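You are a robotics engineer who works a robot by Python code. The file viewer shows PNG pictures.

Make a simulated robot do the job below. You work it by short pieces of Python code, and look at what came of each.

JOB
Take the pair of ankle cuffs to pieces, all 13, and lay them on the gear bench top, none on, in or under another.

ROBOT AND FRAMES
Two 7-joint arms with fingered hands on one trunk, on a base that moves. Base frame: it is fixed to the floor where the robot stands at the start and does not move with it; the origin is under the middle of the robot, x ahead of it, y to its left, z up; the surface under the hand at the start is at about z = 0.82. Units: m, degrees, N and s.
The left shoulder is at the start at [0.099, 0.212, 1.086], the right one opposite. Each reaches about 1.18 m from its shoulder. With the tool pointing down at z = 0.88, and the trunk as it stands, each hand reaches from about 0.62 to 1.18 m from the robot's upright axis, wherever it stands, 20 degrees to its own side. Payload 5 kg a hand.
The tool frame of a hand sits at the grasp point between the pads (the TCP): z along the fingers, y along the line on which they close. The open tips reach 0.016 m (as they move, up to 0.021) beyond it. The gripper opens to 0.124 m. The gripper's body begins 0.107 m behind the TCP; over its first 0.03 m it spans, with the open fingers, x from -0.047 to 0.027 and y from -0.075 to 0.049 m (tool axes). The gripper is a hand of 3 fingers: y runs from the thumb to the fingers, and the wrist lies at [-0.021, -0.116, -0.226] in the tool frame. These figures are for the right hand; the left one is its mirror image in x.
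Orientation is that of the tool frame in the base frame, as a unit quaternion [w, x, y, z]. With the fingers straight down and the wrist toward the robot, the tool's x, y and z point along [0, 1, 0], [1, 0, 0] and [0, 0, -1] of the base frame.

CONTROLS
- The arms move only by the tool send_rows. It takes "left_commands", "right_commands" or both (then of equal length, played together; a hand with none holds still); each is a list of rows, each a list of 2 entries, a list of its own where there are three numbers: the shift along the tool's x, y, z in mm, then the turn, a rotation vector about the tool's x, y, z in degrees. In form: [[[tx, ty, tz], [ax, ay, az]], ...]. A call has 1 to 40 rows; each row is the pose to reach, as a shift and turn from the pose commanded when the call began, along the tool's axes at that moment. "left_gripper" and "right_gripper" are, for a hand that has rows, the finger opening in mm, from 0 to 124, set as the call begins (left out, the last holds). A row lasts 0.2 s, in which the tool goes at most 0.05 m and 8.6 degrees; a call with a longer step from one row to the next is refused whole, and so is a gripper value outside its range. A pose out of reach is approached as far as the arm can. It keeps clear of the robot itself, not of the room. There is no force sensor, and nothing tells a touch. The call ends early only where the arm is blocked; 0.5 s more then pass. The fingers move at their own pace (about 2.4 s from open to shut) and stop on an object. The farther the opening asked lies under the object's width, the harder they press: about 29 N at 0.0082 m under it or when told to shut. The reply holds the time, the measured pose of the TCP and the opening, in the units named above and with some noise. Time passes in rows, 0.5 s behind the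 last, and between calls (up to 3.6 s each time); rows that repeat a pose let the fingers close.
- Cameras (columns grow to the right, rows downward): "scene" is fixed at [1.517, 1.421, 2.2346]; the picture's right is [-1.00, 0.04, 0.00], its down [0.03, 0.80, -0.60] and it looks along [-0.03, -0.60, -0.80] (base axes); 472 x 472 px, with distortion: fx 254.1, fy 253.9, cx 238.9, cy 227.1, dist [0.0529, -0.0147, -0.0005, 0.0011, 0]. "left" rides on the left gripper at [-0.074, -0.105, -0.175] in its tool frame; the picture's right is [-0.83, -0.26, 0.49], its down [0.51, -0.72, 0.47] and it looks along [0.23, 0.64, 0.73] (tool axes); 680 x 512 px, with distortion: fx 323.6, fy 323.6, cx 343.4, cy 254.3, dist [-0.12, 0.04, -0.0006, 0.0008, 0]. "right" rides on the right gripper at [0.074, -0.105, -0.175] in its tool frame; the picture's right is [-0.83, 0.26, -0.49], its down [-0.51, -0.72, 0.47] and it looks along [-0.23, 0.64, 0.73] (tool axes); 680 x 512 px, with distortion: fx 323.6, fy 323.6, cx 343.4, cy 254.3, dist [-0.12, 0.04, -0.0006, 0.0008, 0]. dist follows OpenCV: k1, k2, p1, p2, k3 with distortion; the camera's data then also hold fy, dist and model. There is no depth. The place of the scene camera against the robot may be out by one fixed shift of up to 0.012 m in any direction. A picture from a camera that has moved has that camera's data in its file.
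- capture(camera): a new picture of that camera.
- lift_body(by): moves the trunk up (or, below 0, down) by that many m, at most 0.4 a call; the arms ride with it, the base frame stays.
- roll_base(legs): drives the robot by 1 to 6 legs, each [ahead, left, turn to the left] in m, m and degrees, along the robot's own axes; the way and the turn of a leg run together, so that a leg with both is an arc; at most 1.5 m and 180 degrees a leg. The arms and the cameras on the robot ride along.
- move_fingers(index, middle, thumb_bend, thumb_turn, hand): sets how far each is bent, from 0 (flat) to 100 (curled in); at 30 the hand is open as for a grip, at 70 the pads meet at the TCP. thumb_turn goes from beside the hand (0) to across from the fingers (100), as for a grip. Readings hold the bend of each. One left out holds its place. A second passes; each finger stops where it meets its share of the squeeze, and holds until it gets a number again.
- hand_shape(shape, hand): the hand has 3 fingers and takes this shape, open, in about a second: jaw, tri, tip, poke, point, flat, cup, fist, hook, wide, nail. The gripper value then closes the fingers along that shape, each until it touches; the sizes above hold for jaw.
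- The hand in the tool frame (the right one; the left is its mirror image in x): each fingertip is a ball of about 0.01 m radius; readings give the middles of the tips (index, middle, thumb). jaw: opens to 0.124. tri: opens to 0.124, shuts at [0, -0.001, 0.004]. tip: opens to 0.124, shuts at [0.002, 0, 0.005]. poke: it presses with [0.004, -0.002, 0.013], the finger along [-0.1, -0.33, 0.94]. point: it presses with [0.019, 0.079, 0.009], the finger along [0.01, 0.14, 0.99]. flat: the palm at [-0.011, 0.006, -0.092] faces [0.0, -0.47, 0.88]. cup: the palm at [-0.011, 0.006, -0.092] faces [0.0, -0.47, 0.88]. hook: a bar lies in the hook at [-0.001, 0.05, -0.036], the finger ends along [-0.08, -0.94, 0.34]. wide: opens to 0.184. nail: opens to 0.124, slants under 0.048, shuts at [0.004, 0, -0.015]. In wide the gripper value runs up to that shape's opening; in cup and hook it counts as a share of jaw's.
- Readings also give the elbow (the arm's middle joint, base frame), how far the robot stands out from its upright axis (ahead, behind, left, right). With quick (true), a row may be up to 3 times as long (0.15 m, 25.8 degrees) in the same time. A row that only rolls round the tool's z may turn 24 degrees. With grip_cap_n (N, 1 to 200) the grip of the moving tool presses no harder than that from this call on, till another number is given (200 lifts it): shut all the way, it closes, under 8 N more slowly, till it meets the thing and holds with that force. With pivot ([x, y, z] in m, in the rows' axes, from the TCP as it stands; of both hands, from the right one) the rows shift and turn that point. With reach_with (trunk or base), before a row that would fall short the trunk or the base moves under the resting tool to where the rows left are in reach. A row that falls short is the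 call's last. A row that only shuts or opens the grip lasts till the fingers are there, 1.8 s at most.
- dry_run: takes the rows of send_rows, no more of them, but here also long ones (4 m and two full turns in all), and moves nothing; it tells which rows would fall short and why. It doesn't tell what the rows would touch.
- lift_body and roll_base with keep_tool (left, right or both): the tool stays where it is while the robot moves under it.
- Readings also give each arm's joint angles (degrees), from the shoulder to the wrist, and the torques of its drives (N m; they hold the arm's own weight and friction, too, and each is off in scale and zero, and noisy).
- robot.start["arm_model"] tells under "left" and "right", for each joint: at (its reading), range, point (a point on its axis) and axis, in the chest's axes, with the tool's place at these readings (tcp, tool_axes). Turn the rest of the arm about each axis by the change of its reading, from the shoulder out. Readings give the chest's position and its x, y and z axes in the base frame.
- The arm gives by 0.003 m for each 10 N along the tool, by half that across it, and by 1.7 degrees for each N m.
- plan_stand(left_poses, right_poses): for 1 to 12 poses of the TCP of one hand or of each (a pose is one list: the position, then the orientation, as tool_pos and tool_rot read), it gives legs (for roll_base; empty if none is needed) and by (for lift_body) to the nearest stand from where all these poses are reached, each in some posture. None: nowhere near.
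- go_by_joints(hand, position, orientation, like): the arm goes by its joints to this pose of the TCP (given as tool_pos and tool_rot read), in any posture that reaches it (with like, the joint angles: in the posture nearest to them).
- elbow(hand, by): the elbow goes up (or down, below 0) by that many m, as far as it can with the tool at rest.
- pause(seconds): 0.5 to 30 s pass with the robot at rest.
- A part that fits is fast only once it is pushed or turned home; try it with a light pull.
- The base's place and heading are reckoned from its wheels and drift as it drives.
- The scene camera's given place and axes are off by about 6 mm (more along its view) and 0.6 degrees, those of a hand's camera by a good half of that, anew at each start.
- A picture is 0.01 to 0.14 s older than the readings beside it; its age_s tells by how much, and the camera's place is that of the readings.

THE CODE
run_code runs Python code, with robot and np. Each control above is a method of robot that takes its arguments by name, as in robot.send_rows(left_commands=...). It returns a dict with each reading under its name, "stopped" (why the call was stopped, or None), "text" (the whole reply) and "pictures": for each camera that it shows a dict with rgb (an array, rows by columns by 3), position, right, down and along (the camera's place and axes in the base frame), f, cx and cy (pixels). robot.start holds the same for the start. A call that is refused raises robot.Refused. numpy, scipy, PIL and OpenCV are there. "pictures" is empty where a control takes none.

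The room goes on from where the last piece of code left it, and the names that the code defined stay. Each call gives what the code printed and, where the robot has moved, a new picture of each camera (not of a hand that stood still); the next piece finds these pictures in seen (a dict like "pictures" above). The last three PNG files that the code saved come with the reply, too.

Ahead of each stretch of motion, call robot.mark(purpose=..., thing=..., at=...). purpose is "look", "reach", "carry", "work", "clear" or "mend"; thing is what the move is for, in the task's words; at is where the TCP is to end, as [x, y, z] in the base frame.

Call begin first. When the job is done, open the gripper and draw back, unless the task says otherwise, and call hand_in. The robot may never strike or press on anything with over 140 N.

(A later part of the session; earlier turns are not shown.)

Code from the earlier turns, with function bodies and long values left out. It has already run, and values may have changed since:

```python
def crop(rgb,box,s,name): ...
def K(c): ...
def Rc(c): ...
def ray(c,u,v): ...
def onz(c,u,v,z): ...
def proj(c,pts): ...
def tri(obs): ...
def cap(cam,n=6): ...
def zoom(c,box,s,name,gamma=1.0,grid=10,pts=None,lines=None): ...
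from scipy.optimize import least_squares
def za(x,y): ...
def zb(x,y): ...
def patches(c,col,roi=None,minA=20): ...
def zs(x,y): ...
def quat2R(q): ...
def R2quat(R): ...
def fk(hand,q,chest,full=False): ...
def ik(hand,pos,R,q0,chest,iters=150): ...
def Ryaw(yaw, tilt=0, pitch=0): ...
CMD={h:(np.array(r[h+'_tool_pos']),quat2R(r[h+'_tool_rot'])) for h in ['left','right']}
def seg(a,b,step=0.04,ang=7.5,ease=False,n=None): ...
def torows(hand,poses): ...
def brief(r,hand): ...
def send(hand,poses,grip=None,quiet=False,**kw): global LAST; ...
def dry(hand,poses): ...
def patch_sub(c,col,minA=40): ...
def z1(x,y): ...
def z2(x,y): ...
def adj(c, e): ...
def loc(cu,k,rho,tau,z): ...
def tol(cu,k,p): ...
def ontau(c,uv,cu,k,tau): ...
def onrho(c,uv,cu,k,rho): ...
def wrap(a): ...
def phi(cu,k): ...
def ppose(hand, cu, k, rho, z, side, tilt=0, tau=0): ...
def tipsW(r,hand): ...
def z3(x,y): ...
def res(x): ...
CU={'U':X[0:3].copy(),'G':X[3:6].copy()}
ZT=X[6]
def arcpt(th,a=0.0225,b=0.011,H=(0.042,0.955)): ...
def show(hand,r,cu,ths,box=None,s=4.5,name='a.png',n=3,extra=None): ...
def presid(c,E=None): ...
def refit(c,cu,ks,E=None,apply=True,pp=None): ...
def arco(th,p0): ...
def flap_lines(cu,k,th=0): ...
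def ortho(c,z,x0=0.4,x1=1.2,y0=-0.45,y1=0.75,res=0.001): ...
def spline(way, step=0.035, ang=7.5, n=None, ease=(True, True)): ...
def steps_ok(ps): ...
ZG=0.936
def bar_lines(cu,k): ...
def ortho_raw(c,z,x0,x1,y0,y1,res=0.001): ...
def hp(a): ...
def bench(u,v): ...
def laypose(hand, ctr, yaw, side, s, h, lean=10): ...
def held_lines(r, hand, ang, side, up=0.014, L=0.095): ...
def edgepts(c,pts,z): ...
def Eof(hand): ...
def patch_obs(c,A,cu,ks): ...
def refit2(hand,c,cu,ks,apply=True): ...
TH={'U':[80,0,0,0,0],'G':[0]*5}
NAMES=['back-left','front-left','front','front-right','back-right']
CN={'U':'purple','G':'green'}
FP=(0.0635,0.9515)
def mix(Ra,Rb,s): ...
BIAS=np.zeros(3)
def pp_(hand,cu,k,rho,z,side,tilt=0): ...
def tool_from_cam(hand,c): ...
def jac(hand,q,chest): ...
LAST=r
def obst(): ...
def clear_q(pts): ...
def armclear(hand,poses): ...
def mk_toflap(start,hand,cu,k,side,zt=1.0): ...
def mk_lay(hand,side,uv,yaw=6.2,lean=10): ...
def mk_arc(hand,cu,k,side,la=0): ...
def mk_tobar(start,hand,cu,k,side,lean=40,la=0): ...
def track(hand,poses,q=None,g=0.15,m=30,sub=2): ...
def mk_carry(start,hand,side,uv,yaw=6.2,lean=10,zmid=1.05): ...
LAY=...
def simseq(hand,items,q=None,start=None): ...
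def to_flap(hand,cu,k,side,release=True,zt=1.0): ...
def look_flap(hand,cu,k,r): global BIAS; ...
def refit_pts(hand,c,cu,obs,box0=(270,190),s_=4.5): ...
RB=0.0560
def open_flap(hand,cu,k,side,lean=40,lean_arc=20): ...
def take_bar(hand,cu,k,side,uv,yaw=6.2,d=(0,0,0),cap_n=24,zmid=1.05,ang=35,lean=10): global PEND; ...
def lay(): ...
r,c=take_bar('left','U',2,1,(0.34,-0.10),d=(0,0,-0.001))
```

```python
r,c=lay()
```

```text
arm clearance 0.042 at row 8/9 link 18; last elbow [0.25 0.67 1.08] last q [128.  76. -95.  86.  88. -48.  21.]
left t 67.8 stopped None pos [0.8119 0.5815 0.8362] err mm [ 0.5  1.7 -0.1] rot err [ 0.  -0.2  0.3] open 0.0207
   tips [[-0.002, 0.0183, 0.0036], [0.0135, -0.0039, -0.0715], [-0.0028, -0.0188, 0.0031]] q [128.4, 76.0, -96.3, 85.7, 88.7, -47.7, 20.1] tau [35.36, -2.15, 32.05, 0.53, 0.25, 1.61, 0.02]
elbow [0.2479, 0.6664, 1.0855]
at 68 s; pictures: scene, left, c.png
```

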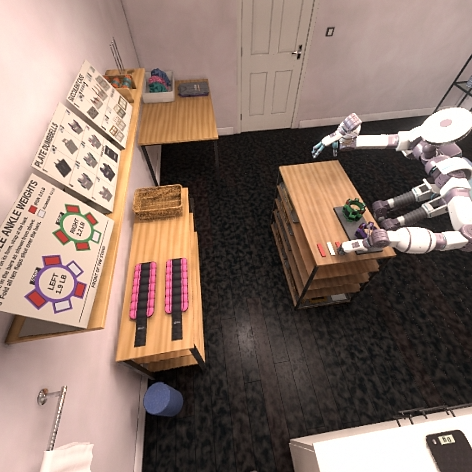

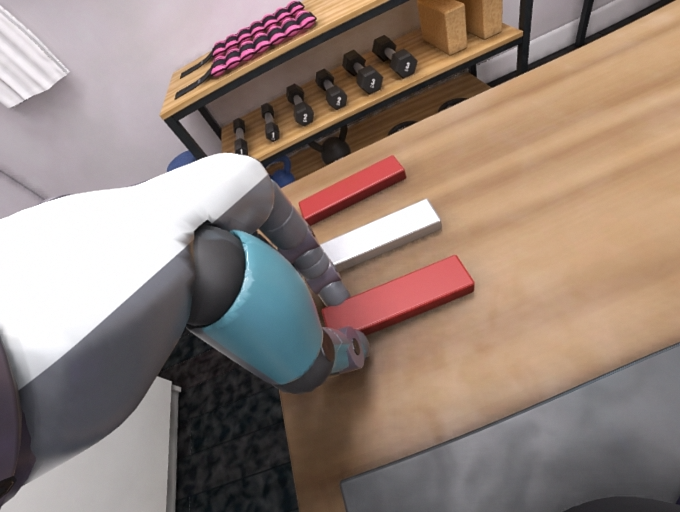

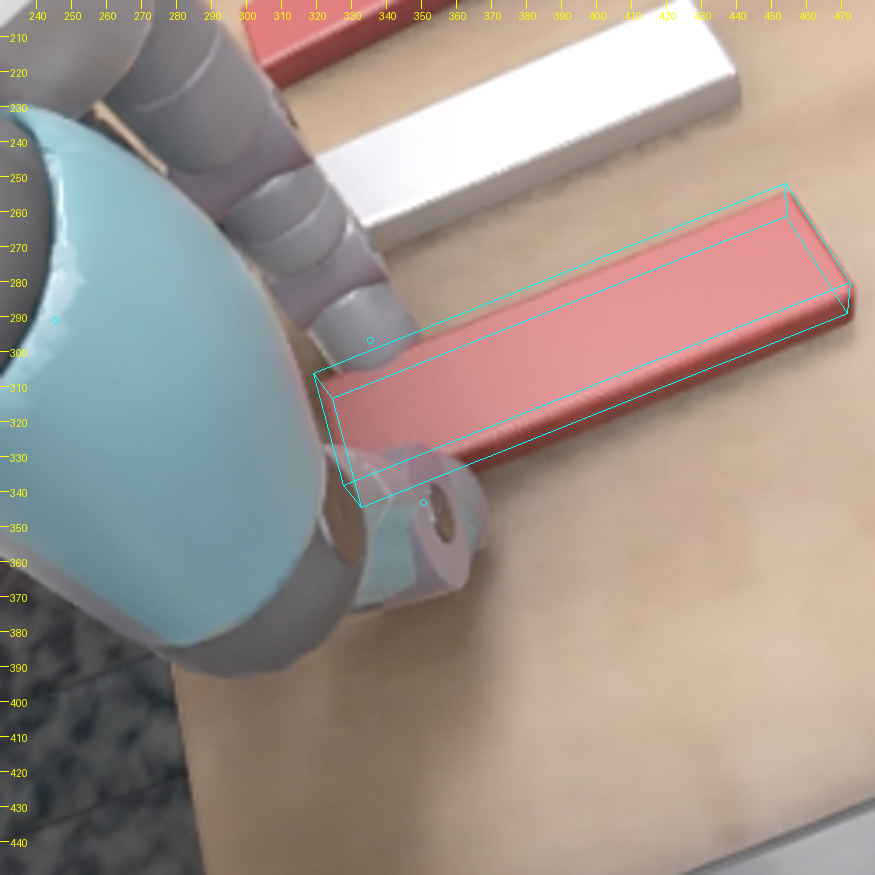

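```python
HS=np.array([(-0.001,0.031,0.005,0.01),(-0.005,0.045,-0.025,0.012),(-0.008,0.052,-0.06,0.014),(-0.01,0.04,-0.10,0.016),(0,-0.031,0.004,0.01),(0,-0.047,-0.015,0.014),(0,-0.06,-0.045,0.018),(0,-0.06,-0.08,0.02),(0,-0.055,-0.12,0.028),(0.013,-0.004,-0.056,0.01),(0.014,0.025,-0.045,0.012),(0.014,0.045,-0.06,0.014),(0.01,0,-0.135,0.045),(-0.074,-0.105,-0.175,0.03)])
def obst_dense(skip=None):
    pts=[]
    for cu in CU:
        for z in [0.951,0.92,0.88]: pts+=[loc(CU[cu],k,0.046,0,z) for k in np.arange(0,6,0.2)]
        for k in range(5):
            if skip==(cu,k): continue
            for l in flap_lines(cu,k,TH[cu][k]):
                for a,b in zip(l[:-1],l[1:]): pts+=list(np.linspace(a,b,4))
            pts+=[loc(CU[cu],k,0.065,t,z) for t in (-0.016,0,0.016) for z in (0.915,0.88,0.85)]
    return np.array(pts)
def handclear(hand,poses,skip=None):
    O=obst_dense(skip);S=HS[:,:3]*[1 if hand=='left' else -1,1,1];out=[]
    for p,R in poses:
        d=np.linalg.norm((p+S@R.T)[:,None]-O[None],axis=2).min(1)-HS[:,3];out.append((round(float(d.min())*1000),int(d.argmin())))
    return out
def mk_toflap(start,hand,cu,k,side,zt=1.0):
    p0,R0=start;b=ppose(hand,cu,k,*FP,side);a=(b[0]+[0,0,0.03],b[1])
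    up=(p0+[0,0,0.04],R0);D=np.linalg.norm((a[0]-p0)[:2])
    f1=np.clip((p0[0]-0.79)/D,0.12,0.3)
    m1=p0*(1-f1)+a[0]*f1;m1[2]=zt-0.035;m2=p0*0.35+a[0]*0.65;m2[2]=zt+0.012
    return spline([start,up,(m1,mix(R0,b[1],0.3)),(m2,mix(R0,b[1],0.75)),a],0.038,7.5,ease=(True,False))+[(b[0]+[0,0,dz],b[1]) for dz in [0.014,0.004,0]]
ps=mk_toflap(CMD['left'],'left','U',3,1);print(handclear('left',ps,('U',3)))
s2=mk_arc('left','U',3,1,20);print(handclear('left',s2+mk_tobar(s2[-1],'left','U',3,1,40,20),('U',3)))
assert min(x for x,_ in handclear('left',ps[:-4],('U',3)))>15
r,c=to_flap('left','U',3,1)
```

```text
[(34, 7), (36, 6), (36, 6), (42, 5), (46, 5), (42, 4), (46, 4), (45, 0), (33, 0), (26, 0), (17, 0), (14, 4), (14, 4)]
[(17, 4), (22, 4), (26, 5), (29, 5), (29, 1), (25, 1), (20, 2), (20, 2), (24, 2), (29, 5), (23, 5), (15, 4), (12, 0)]
arm clearance 0.057 at row 0/13 link 18; last elbow [0.13 0.69 1.09] last q [140.  90. -91. 120.  91. -64.   9.]
left t 72.4 stopped None pos [0.6215 0.4376 0.9552] err mm [-0.9  0.5 -0.8] rot err [ 0.2 -0.  -0.1] open 0.0437
   tips [[-0.0019, 0.0313, 0.0052], [0.0135, -0.0049, -0.0567], [0.0003, -0.0322, 0.0027]] q [131.7, 90.1, -83.1, 120.0, 91.0, -64.4, 8.8] tau [21.11, -4.9, 26.53, -1.76, 0.13, 1.53, 0.08]
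elbow [0.1334, 0.6895, 1.0944]
refit U [3] [0.646  0.4937 7.4927] delta [-0.0003 -0.0012  0.    ] rms 0.0
tips [array([0.0625, 0.0323, 0.9514]), array([ 0.0605, -0.0312,  0.954 ])] bias [-0.0008 -0.0001 -0.0004]
at 72 s; pictures: scene, left, a.png
```

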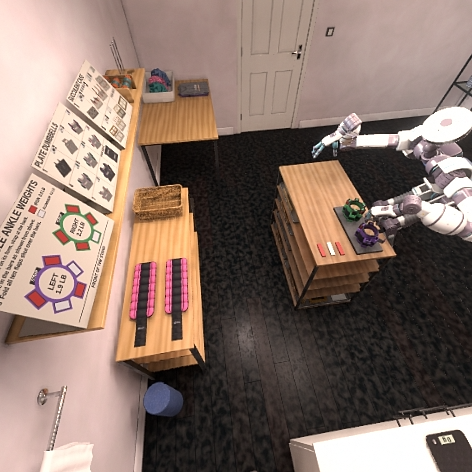

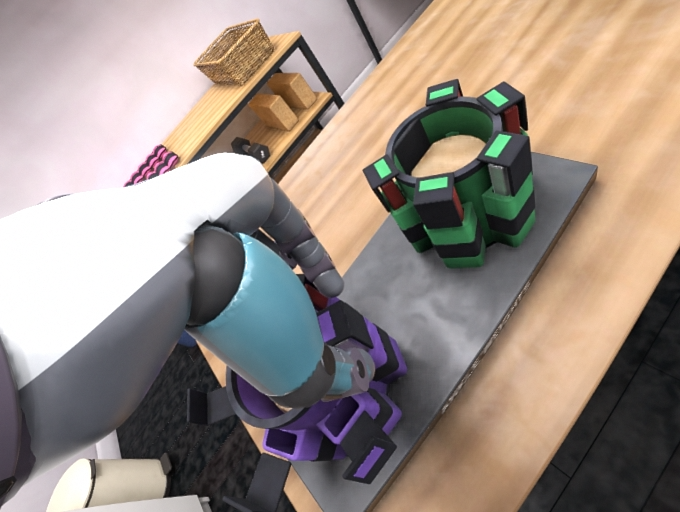

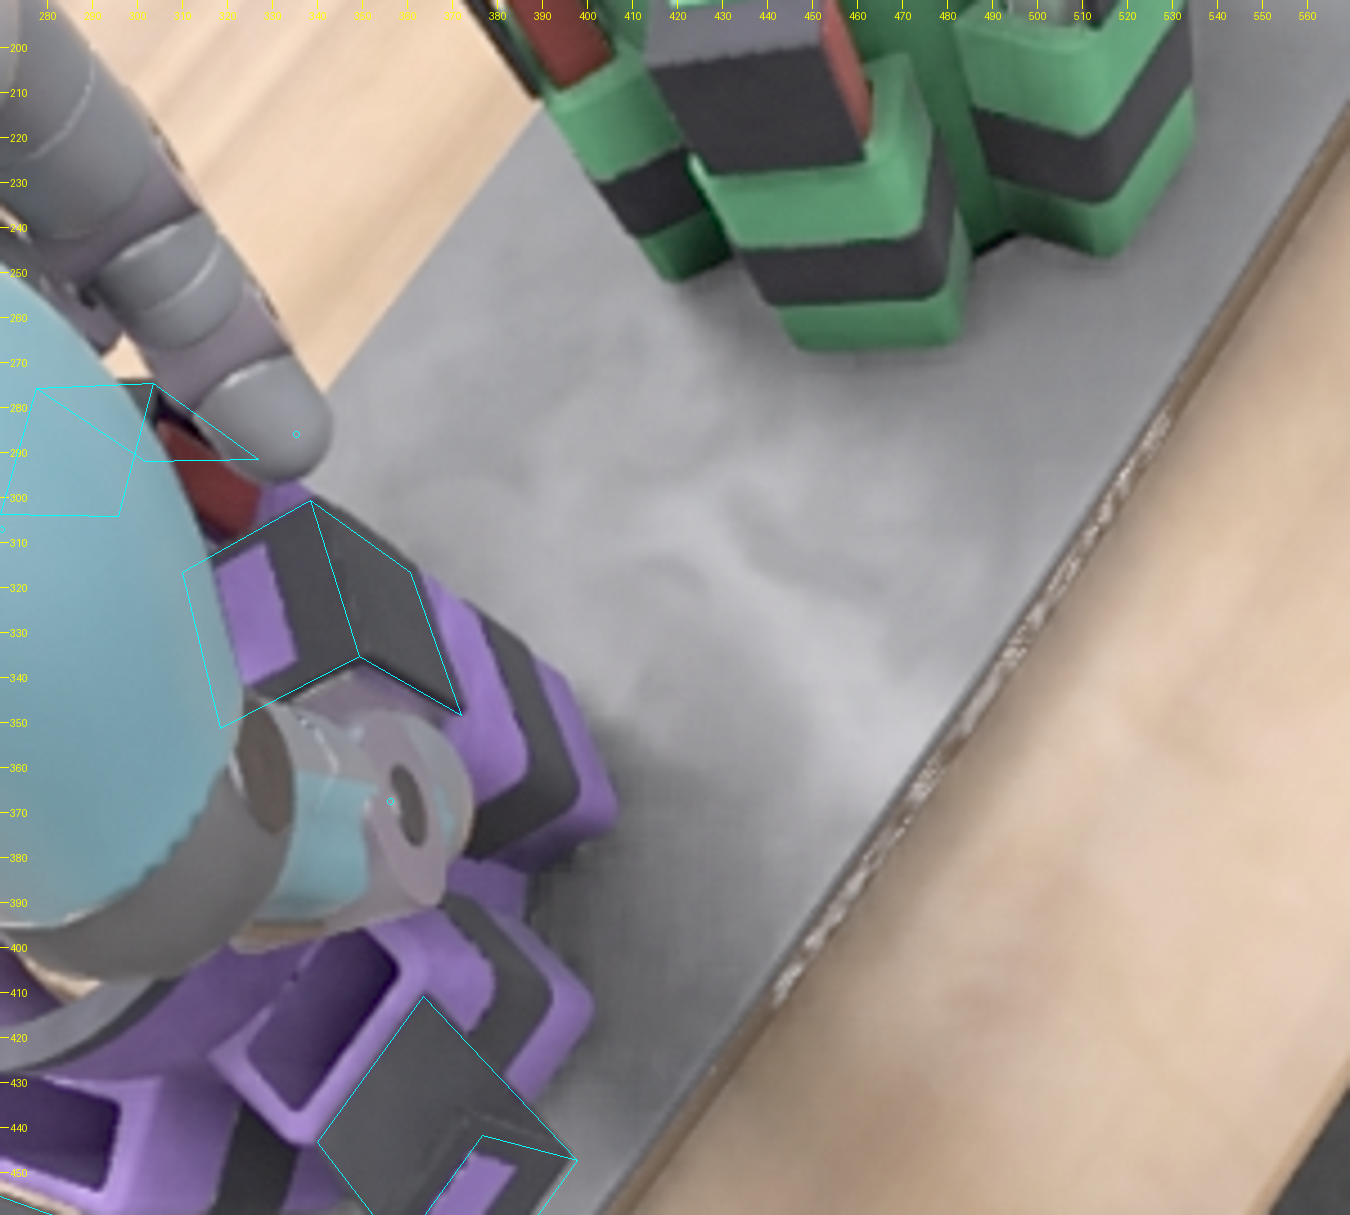

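```python
CU['U'][:2]=[0.6462,0.4945]
refit2('left',c,'G',range(5),apply=False)
r,c=open_flap('left','U',3,1)
```

```text
refit G [0, 1, 2, 3, 4] [0.6699 0.2819 6.3451] delta [0.0013 0.     0.0505] rms 0.23
arm clearance 0.134 at row 12/13 link 18; last elbow [0.16 0.69 1.09] last q [129.  87. -87. 138.  45. -76.  19.]
left t 73.5 stopped None pos [0.621  0.4364 0.955 ] err mm [-0.5 -0.3 -0.6] rot err [ 0.2 -0.  -0.1] open 0.029
   tips [[-0.0022, 0.0247, 0.0048], [0.0135, -0.0049, -0.0567], [0.0005, -0.0227, 0.0038]] q [131.6, 90.2, -83.1, 120.1, 90.9, -64.3, 8.8] tau [22.28, -3.79, 26.99, -1.19, 0.15, 1.21, -0.01]
left t 75.4 stopped None pos [0.6085 0.4062 0.9308] err mm [-0.5 -0.3  0.4] rot err [ 0.1  0.2 -0.1] open 0.0266
   tips [[-0.0016, 0.0223, 0.0042], [0.0126, -0.0032, -0.0709], [-0.0005, -0.0198, 0.0029]] q [128.8, 88.0, -83.3, 133.7, 64.9, -69.6, 20.9] tau [19.44, -0.53, 24.95, -1.77, -1.15, 0.68, 0.04]
left t 78.0 stopped None pos [0.6224 0.4422 0.9396] err mm [-0.7  1.5 -0.1] rot err [ 0.1 -0.1 -0.1] open 0.0432
   tips [[-0.0009, 0.0317, 0.0049], [0.0118, -0.0041, -0.0579], [0.0005, -0.0314, 0.0035]] q [126.2, 86.6, -83.9, 137.4, 45.3, -76.2, 19.2] tau [21.12, -2.55, 24.47, -0.49, -1.59, 0.42, 0.18]
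elbow [0.1639, 0.6887, 1.0877]
tips [array([0.0552, 0.0313, 0.9356]), array([ 0.0551, -0.0318,  0.9375])] sway [ 1.3788 -0.8438  0.2773]
at 78 s; pictures: scene, left, b.png, a.png
```

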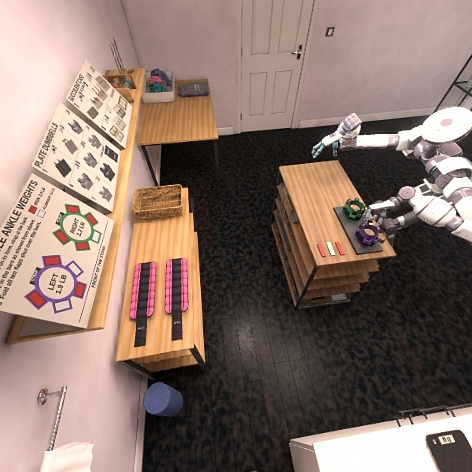

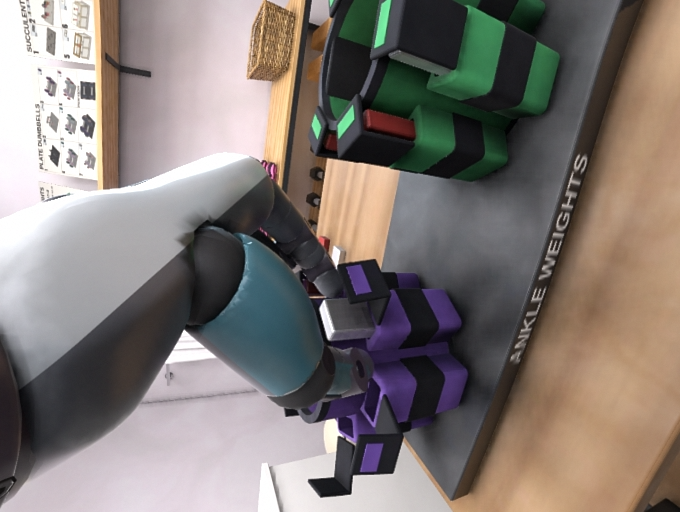

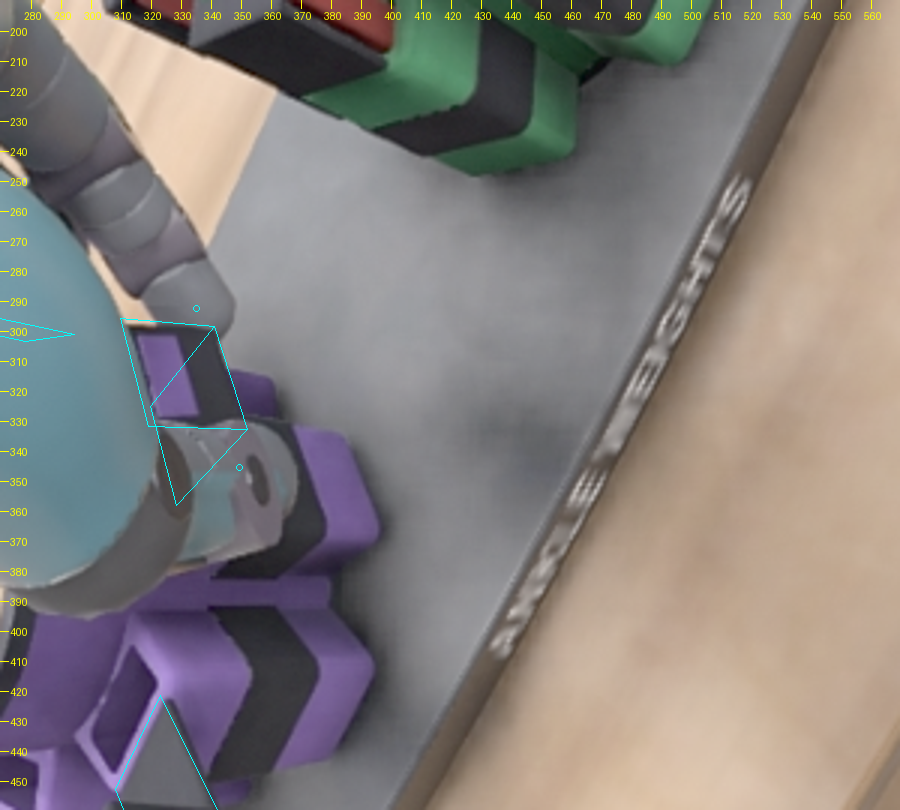

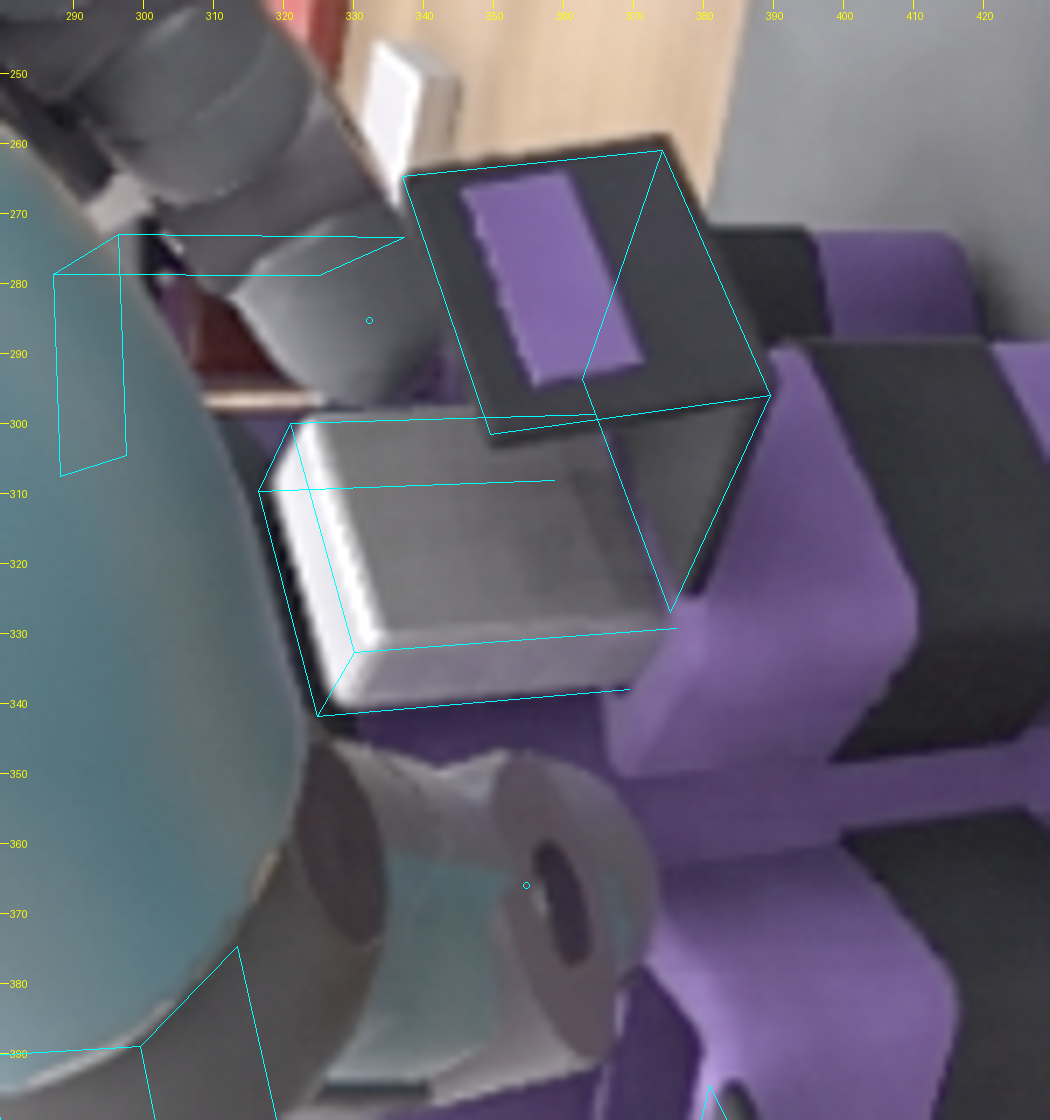

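```python
r,c=take_bar('left','U',3,1,(0.46,-0.245),d=(0,0,-0.0015))
```

```text
arm clearance 0.098 at row 17/18 link 7; last elbow [0.41 0.58 1.08] last q [124.  53. -75.  75.  76. -65.  32.]
left t 79.1 stopped None pos [0.6233 0.4411 0.9385] err mm [0.2 0.4 0.3] rot err [ 0.1 -0.1 -0.1] open 0.0241
   tips [[-0.0019, 0.0218, 0.0053], [0.0118, -0.0041, -0.0579], [-0.0003, -0.024, 0.0033]] q [126.1, 86.5, -84.0, 137.4, 45.1, -76.2, 19.3] tau [22.0, -1.24, 25.86, -2.25, -1.37, 0.06, 0.04]
left t 83.3 stopped None pos [0.9509 0.4075 0.9566] err mm [-0.   0.6  1.3] rot err [ 0.1  0.  -0.2] open 0.0226
   tips [[-0.002, 0.0204, 0.0057], [0.0121, -0.0041, -0.0715], [-0.0002, -0.02, 0.0028]] q [123.6, 53.2, -75.3, 74.6, 75.6, -65.1, 31.6] tau [50.87, -0.34, 28.24, 3.43, -0.13, 1.68, 0.0]
elbow [0.4122, 0.5767, 1.0867]
arm clearance 0.027 at row 8/9 link 8; last elbow [0.39 0.59 1.04] last q [115.  56. -77.  73.  75. -55.  28.]
at 83 s; pictures: scene, left, b.png
```

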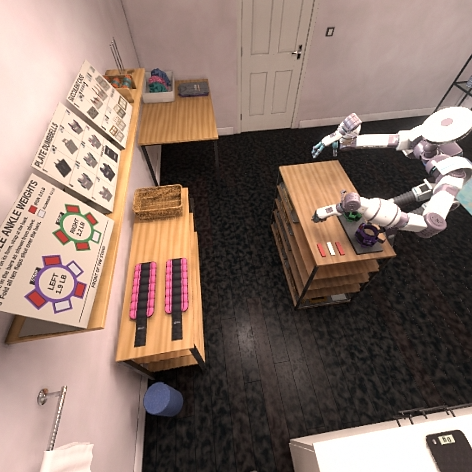

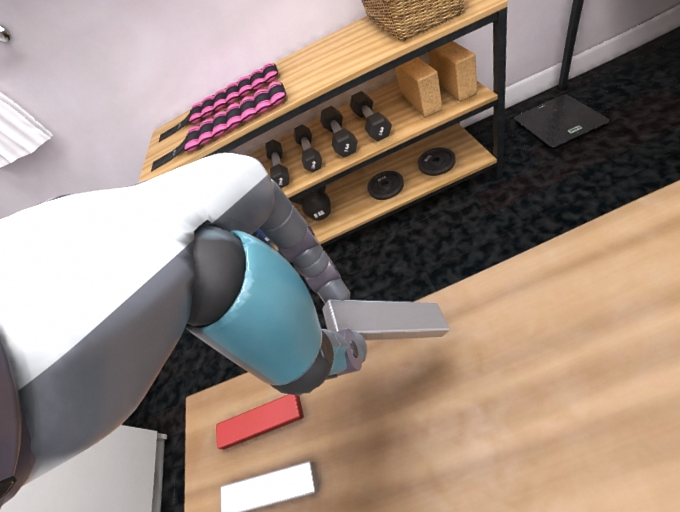

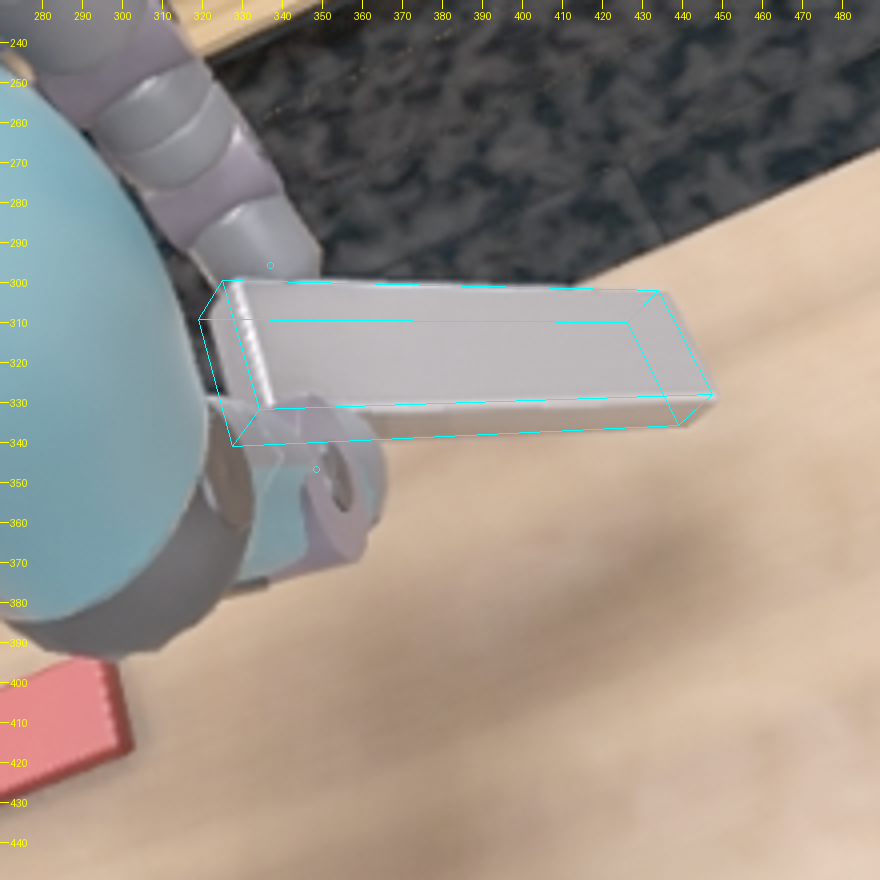

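```python
r=robot.elbow(hand='left',by=0.08);LAST=r;print(r['time_s'],r['left_elbow'],r['left_joint angles'])
r,c=lay()
```

```text
84.9 [0.3984, 0.5733, 1.173] [144.1, 53.0, -107.8, 74.9, 90.6, -52.6, 33.5]
arm clearance 0.058 at row 8/9 link 12; last elbow [0.4  0.59 1.12] last q [ 136.   55. -109.   73.   90.  -43.   30.]
left t 87.1 stopped None pos [0.947  0.449  0.8377] err mm [0.6 0.4 1.4] rot err [-0.   0.  -0.1] open 0.021
   tips [[-0.0036, 0.0174, 0.004], [0.0117, -0.003, -0.0709], [-0.0026, -0.0161, 0.0017]] q [135.5, 55.3, -109.8, 73.5, 89.8, -42.6, 30.7] tau [48.43, -4.97, 28.4, -3.35, 0.07, 1.45, 0.16]
elbow [0.3974, 0.5868, 1.1255]
at 87 s; pictures: scene, left, c.png
```

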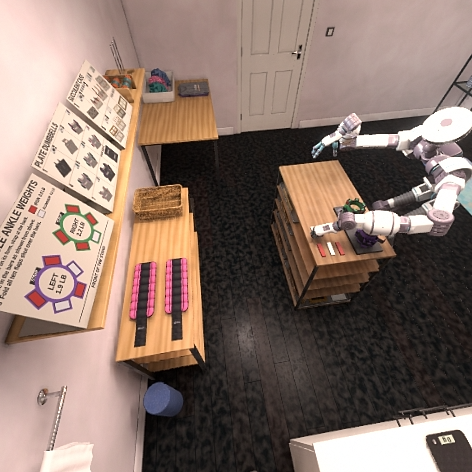

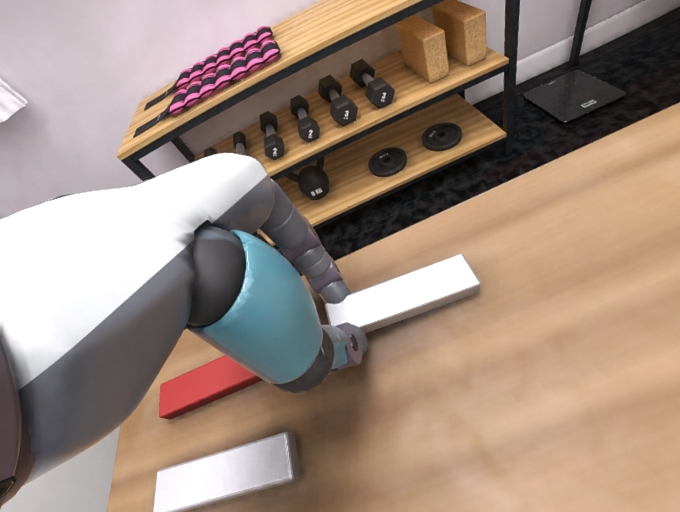

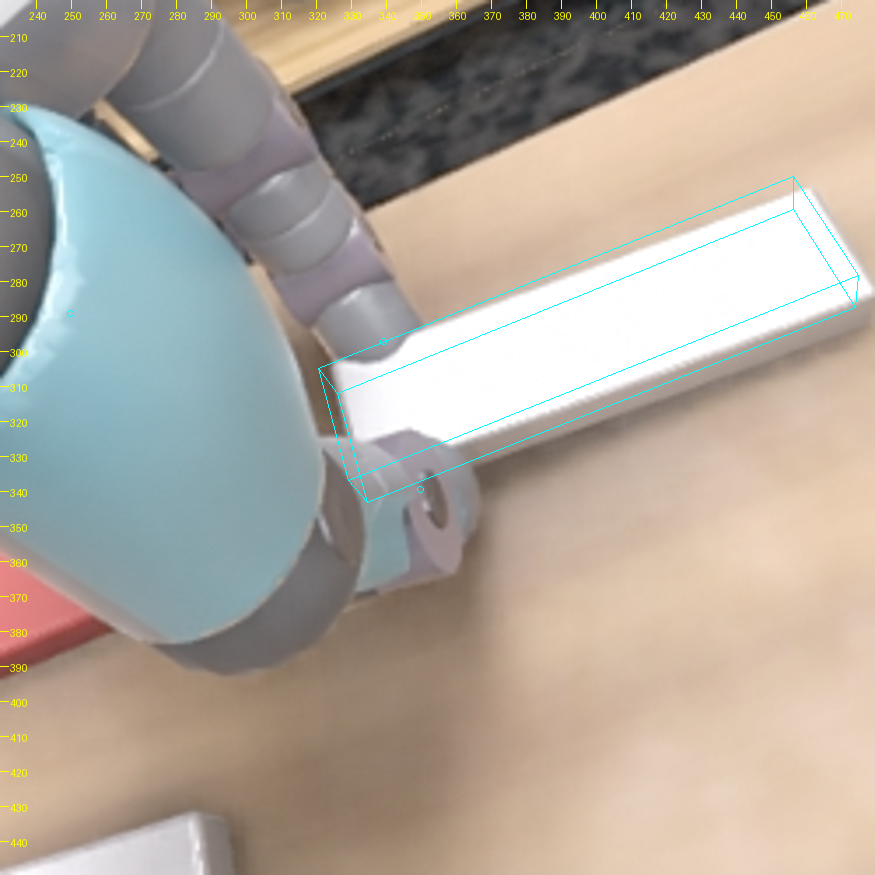

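```python
ZG=0.9335
ps=mk_toflap(CMD['left'],'left','U',4,1);print(handclear('left',ps,('U',4)))
s2=mk_arc('left','U',4,1,20);print(handclear('left',s2+mk_tobar(s2[-1],'left','U',4,1,40,20),('U',4)))
assert min(x for x,_ in handclear('left',ps[:-4],('U',4)))>15
old=CU['U'].copy()
r,c=to_flap('left','U',4,1)
```

```text
[(143, 13), (161, 13), (159, 6), (135, 6), (119, 6), (106, 5), (94, 4), (73, 4), (51, 4), (29, 0), (18, 4), (14, 4), (14, 4)]
[(17, 4), (22, 4), (26, 5), (29, 5), (27, 6), (19, 6), (15, 6), (15, 6), (19, 6), (26, 6), (23, 5), (16, 4), (13, 0)]
arm clearance 0.075 at row 0/13 link 12; last elbow [0.24 0.67 1.13] last q [ 146.   77. -100.  120.   62.  -89.   80.]
left t 91.9 stopped None pos [0.6845 0.4454 0.9564] err mm [0.3 0.5 0.4] rot err [ 0.  0. -0.] open 0.0433
   tips [[-0.0011, 0.0314, 0.0048], [0.0136, -0.0037, -0.0575], [-0.0001, -0.0322, 0.0045]] q [145.6, 76.6, -99.6, 120.1, 62.2, -89.5, 79.4] tau [31.32, -10.88, 27.81, -1.89, -1.32, 0.22, 0.03]
elbow [0.2392, 0.6681, 1.1309]
refit U [4] [0.6462 0.4922 7.4927] delta [ 0.     -0.0023  0.    ] rms 0.0
tips [array([0.061 , 0.034 , 0.9515]), array([ 0.06  , -0.0296,  0.9517])] bias [-0.0003 -0.0008 -0.0002]
at 92 s; pictures: scene, left, a.png
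```

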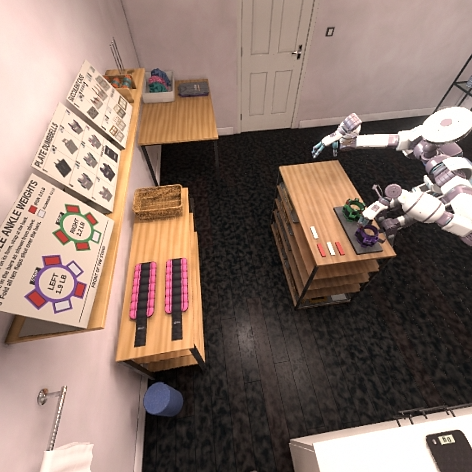

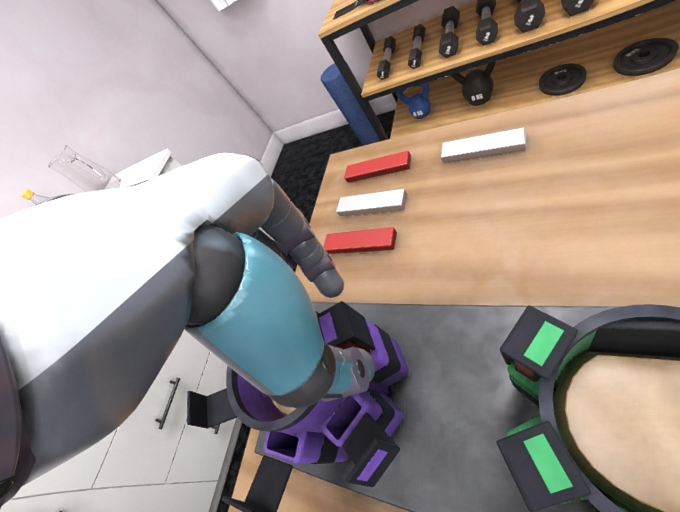

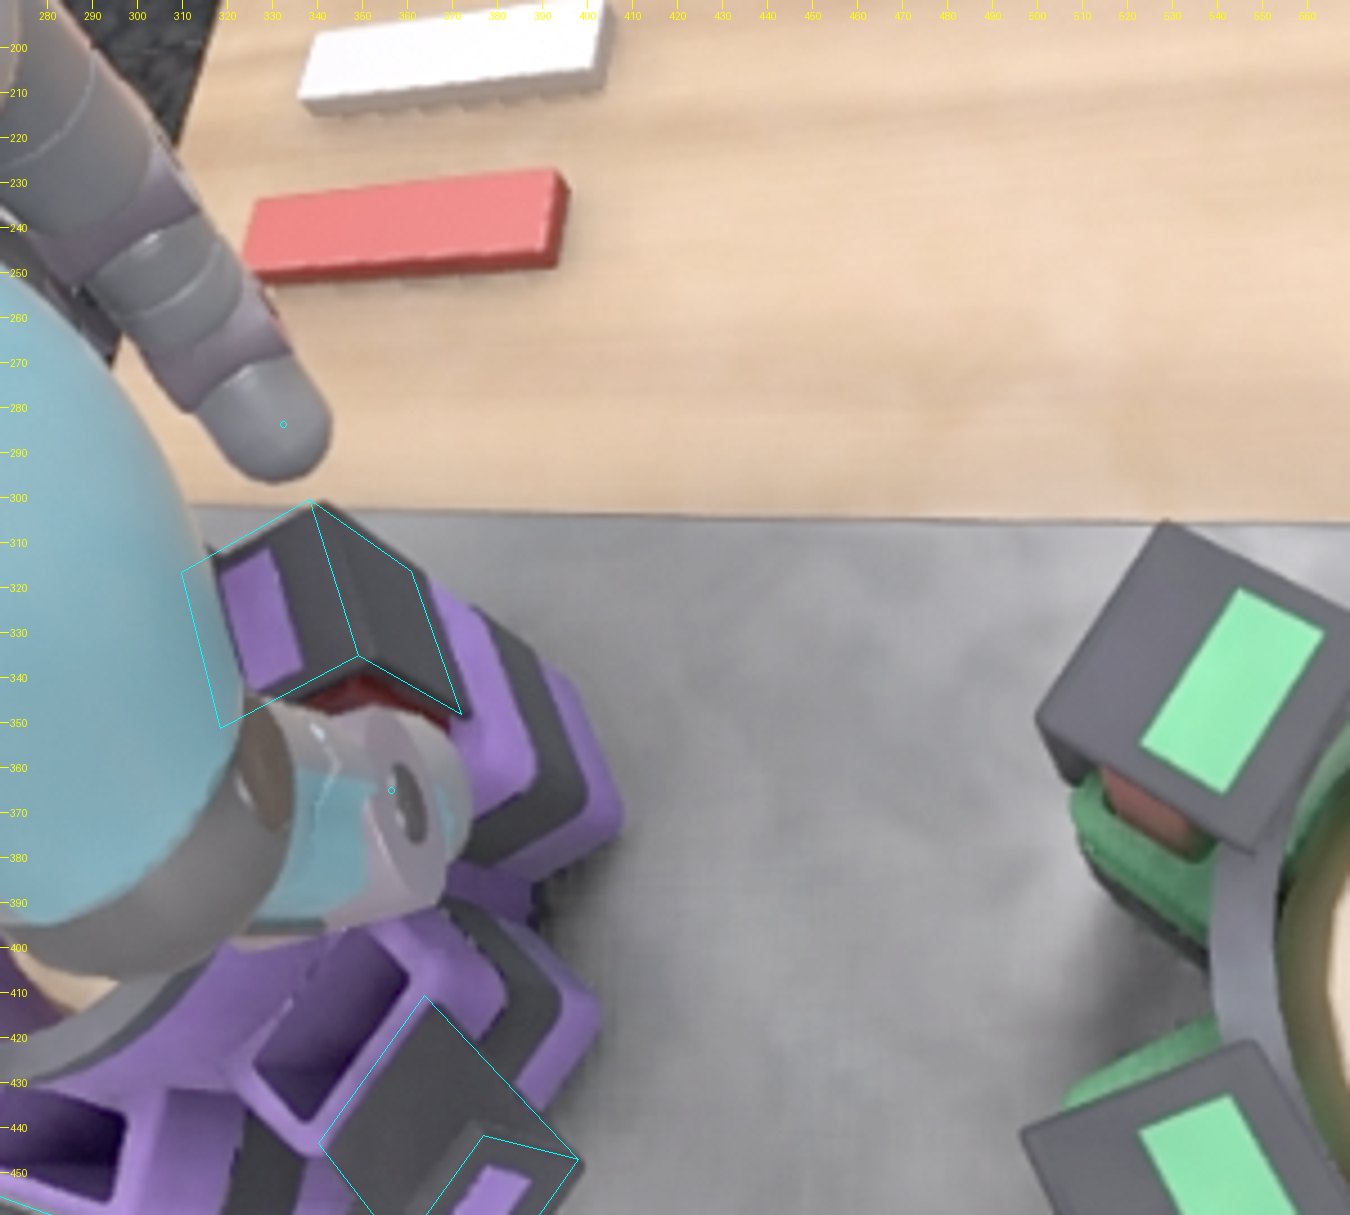

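```python
refit_pts('left',c,'U',[(4,(0.0656,0.0135,ZT),(321,501)),(4,(0.0656,-0.0135,ZT),(368,660)),(4,(0.0656,-0.0135,0.922),(471,716))])
for la in [0,10]:
    s2=mk_arc('left','U',4,1,la);print(handclear('left',s2+mk_tobar(s2[-1],'left','U',4,1,38,la),('U',4)))
r,c=open_flap('left','U',4,1,lean=38,lean_arc=8)
```

```text
refit [0.6461 0.4927] delta [-0.0001  0.0005] [-0.5  0.1  0.3 -0.4  0.1  0.3]
[(17, 4), (22, 4), (25, 5), (27, 5), (29, 5), (29, 6), (28, 6), (28, 6), (30, 5), (28, 5), (26, 5), (23, 5), (20, 4), (15, 4), (13, 0)]
[(17, 4), (22, 4), (25, 5), (28, 5), (30, 5), (25, 6), (22, 6), (22, 6), (25, 6), (28, 5), (23, 5), (16, 4), (13, 0)]
arm clearance 0.097 at row 13/14 link 18; last elbow [0.36 0.6  1.18] last q [ 149.   58. -113.  113.   58. -113.   70.]
left t 93.0 stopped None pos [0.684  0.4435 0.9563] err mm [0.2 1.2 0.5] rot err [ 0.  0. -0.] open 0.0245
   tips [[-0.0019, 0.0226, 0.0047], [0.0136, -0.0037, -0.0575], [0.0004, -0.0234, 0.0039]] q [145.5, 76.4, -99.5, 120.3, 62.2, -89.6, 79.6] tau [30.03, -11.5, 27.87, -2.75, -1.29, 0.27, 0.27]
left t 95.0 stopped None pos [0.7031 0.4159 0.9314] err mm [-0.  -1.3  0.7] rot err [ 0.1 -0.1 -0.3] open 0.0248
   tips [[-0.0037, 0.0206, 0.0046], [0.0128, -0.0032, -0.0716], [-0.0006, -0.0219, 0.003]] q [142.8, 68.6, -101.5, 117.5, 59.8, -94.6, 81.5] tau [33.57, -8.2, 25.84, -1.95, -1.45, -0.86, -0.07]
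left t 98.0 stopped None pos [0.6802 0.4481 0.9387] err mm [-0.9  2.2  1.2] rot err [ 0.2 -0.1 -0.1] open 0.0409
   tips [[-0.0012, 0.0296, 0.005], [0.0132, -0.0041, -0.0572], [-0.0004, -0.0315, 0.0041]] q [143.5, 58.8, -108.3, 112.5, 55.6, -114.6, 69.2] tau [39.87, -7.44, 27.95, -1.95, -1.46, -1.07, 0.0]
elbow [0.3643, 0.6023, 1.1718]
tips [array([0.0543, 0.0301, 0.9327]), array([ 0.0545, -0.031 ,  0.9338])] sway [ 0.7282  0.0139 -1.3385]
at 98 s; pictures: scene, left, b.png, a.png
```

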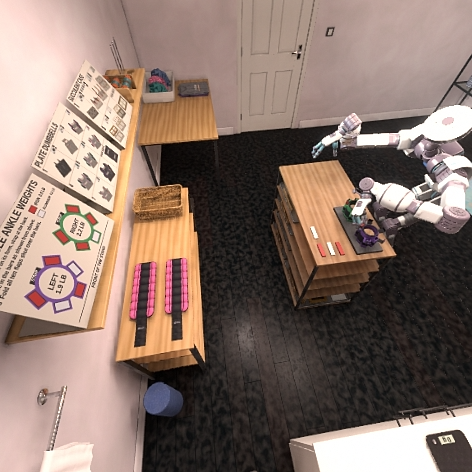

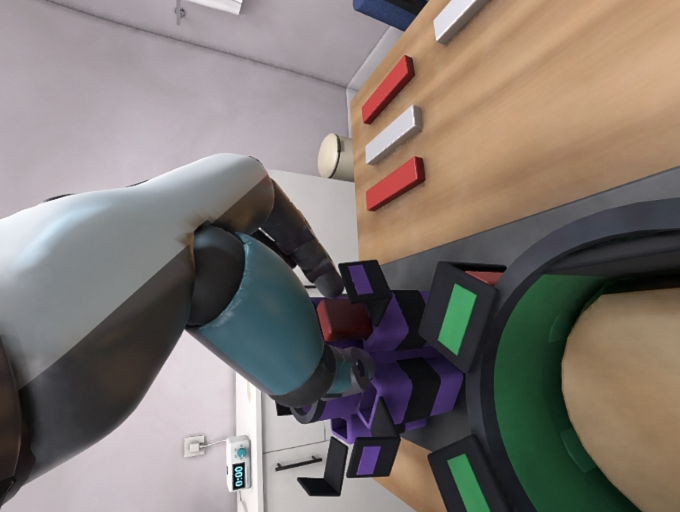

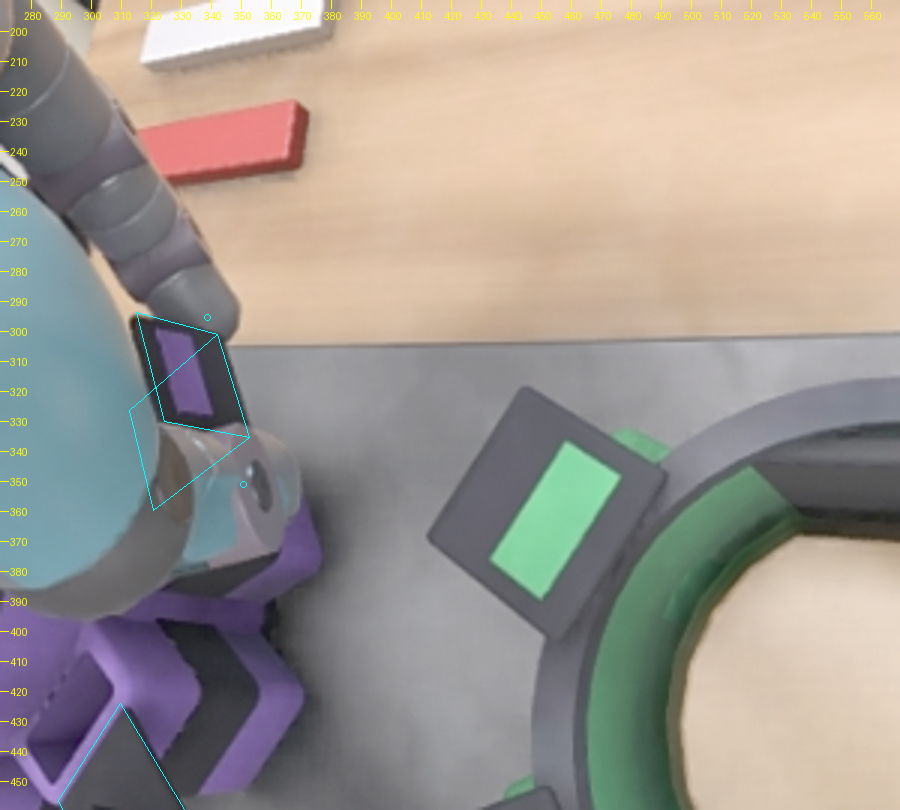

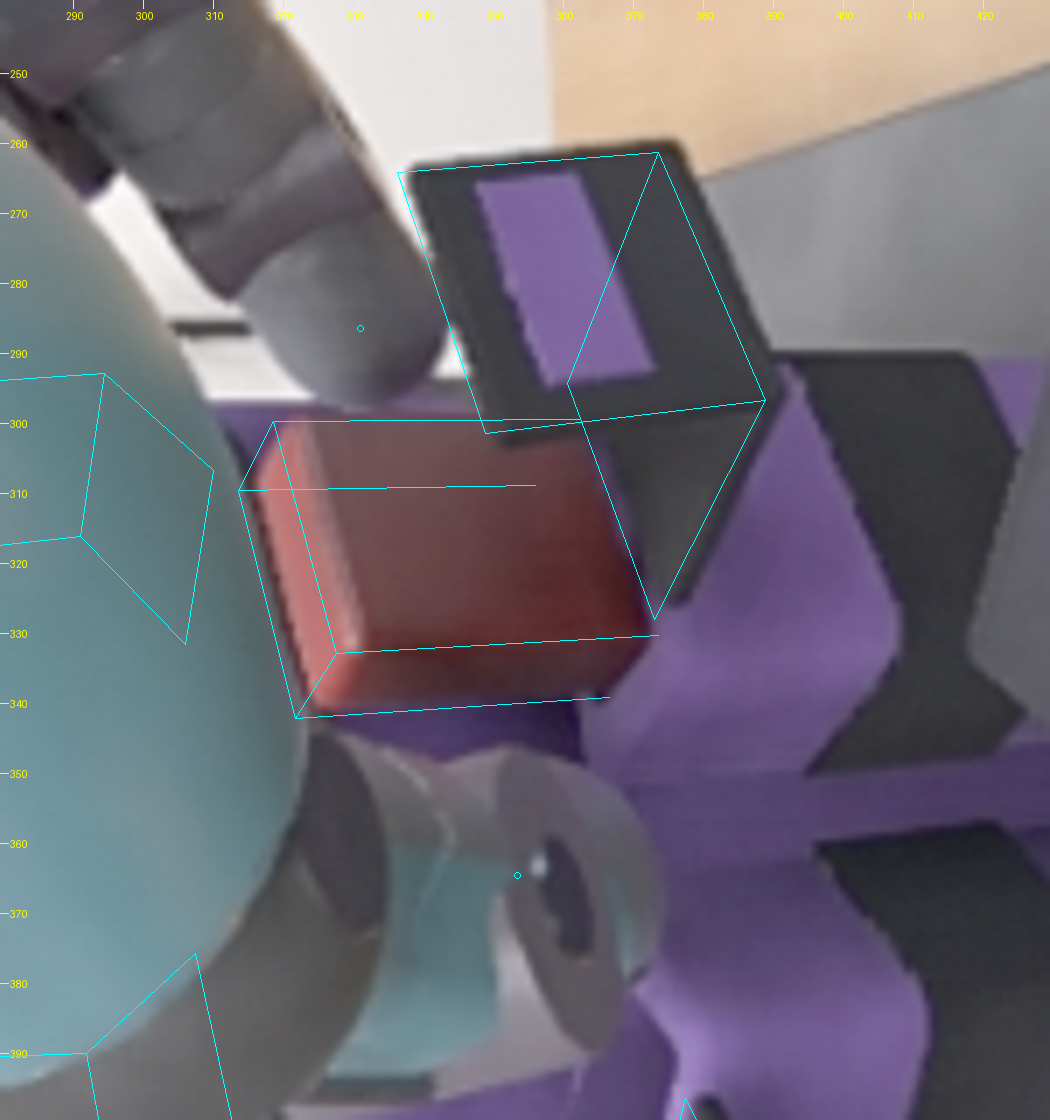

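```python
r,c=take_bar('left','U',4,1,(0.40,-0.245),d=(0.0005,0,0),ang=30)
```

```text
arm clearance 0.103 at row 0/16 link 18; last elbow [0.36 0.61 1.14] last q [136.  61. -95.  87.  81. -58.  40.]
left t 100.1 stopped None pos [0.6818 0.4468 0.9375] err mm [ 0.4  1.3 -0. ] rot err [ 0.  -0.1 -0.3] open 0.0199
   tips [[-0.0023, 0.0187, 0.0048], [0.0133, -0.0036, -0.0693], [-0.0002, -0.0213, 0.003]] q [143.9, 58.5, -109.6, 112.4, 55.9, -113.9, 69.8] tau [39.52, -9.25, 26.31, -2.58, -1.02, -1.02, 0.03]
left t 103.9 stopped None pos [0.8917 0.4003 0.9548] err mm [ 0.4 -0.1 -0.5] rot err [0.2 0.1 0.2] open 0.0198
   tips [[-0.0023, 0.0187, 0.0048], [0.0115, -0.0035, -0.0716], [-0.0002, -0.0213, 0.003]] q [137.0, 60.4, -97.3, 86.8, 81.5, -57.5, 39.4] tau [46.57, -6.2, 32.7, -2.89, -0.33, 1.74, 0.1]
elbow [0.3571, 0.6095, 1.1491]
arm clearance 0.048 at row 8/9 link 13; last elbow [0.35 0.62 1.11] last q [ 129.   63. -100.   86.   79.  -46.   38.]
at 104 s; pictures: scene, left, b.png
```

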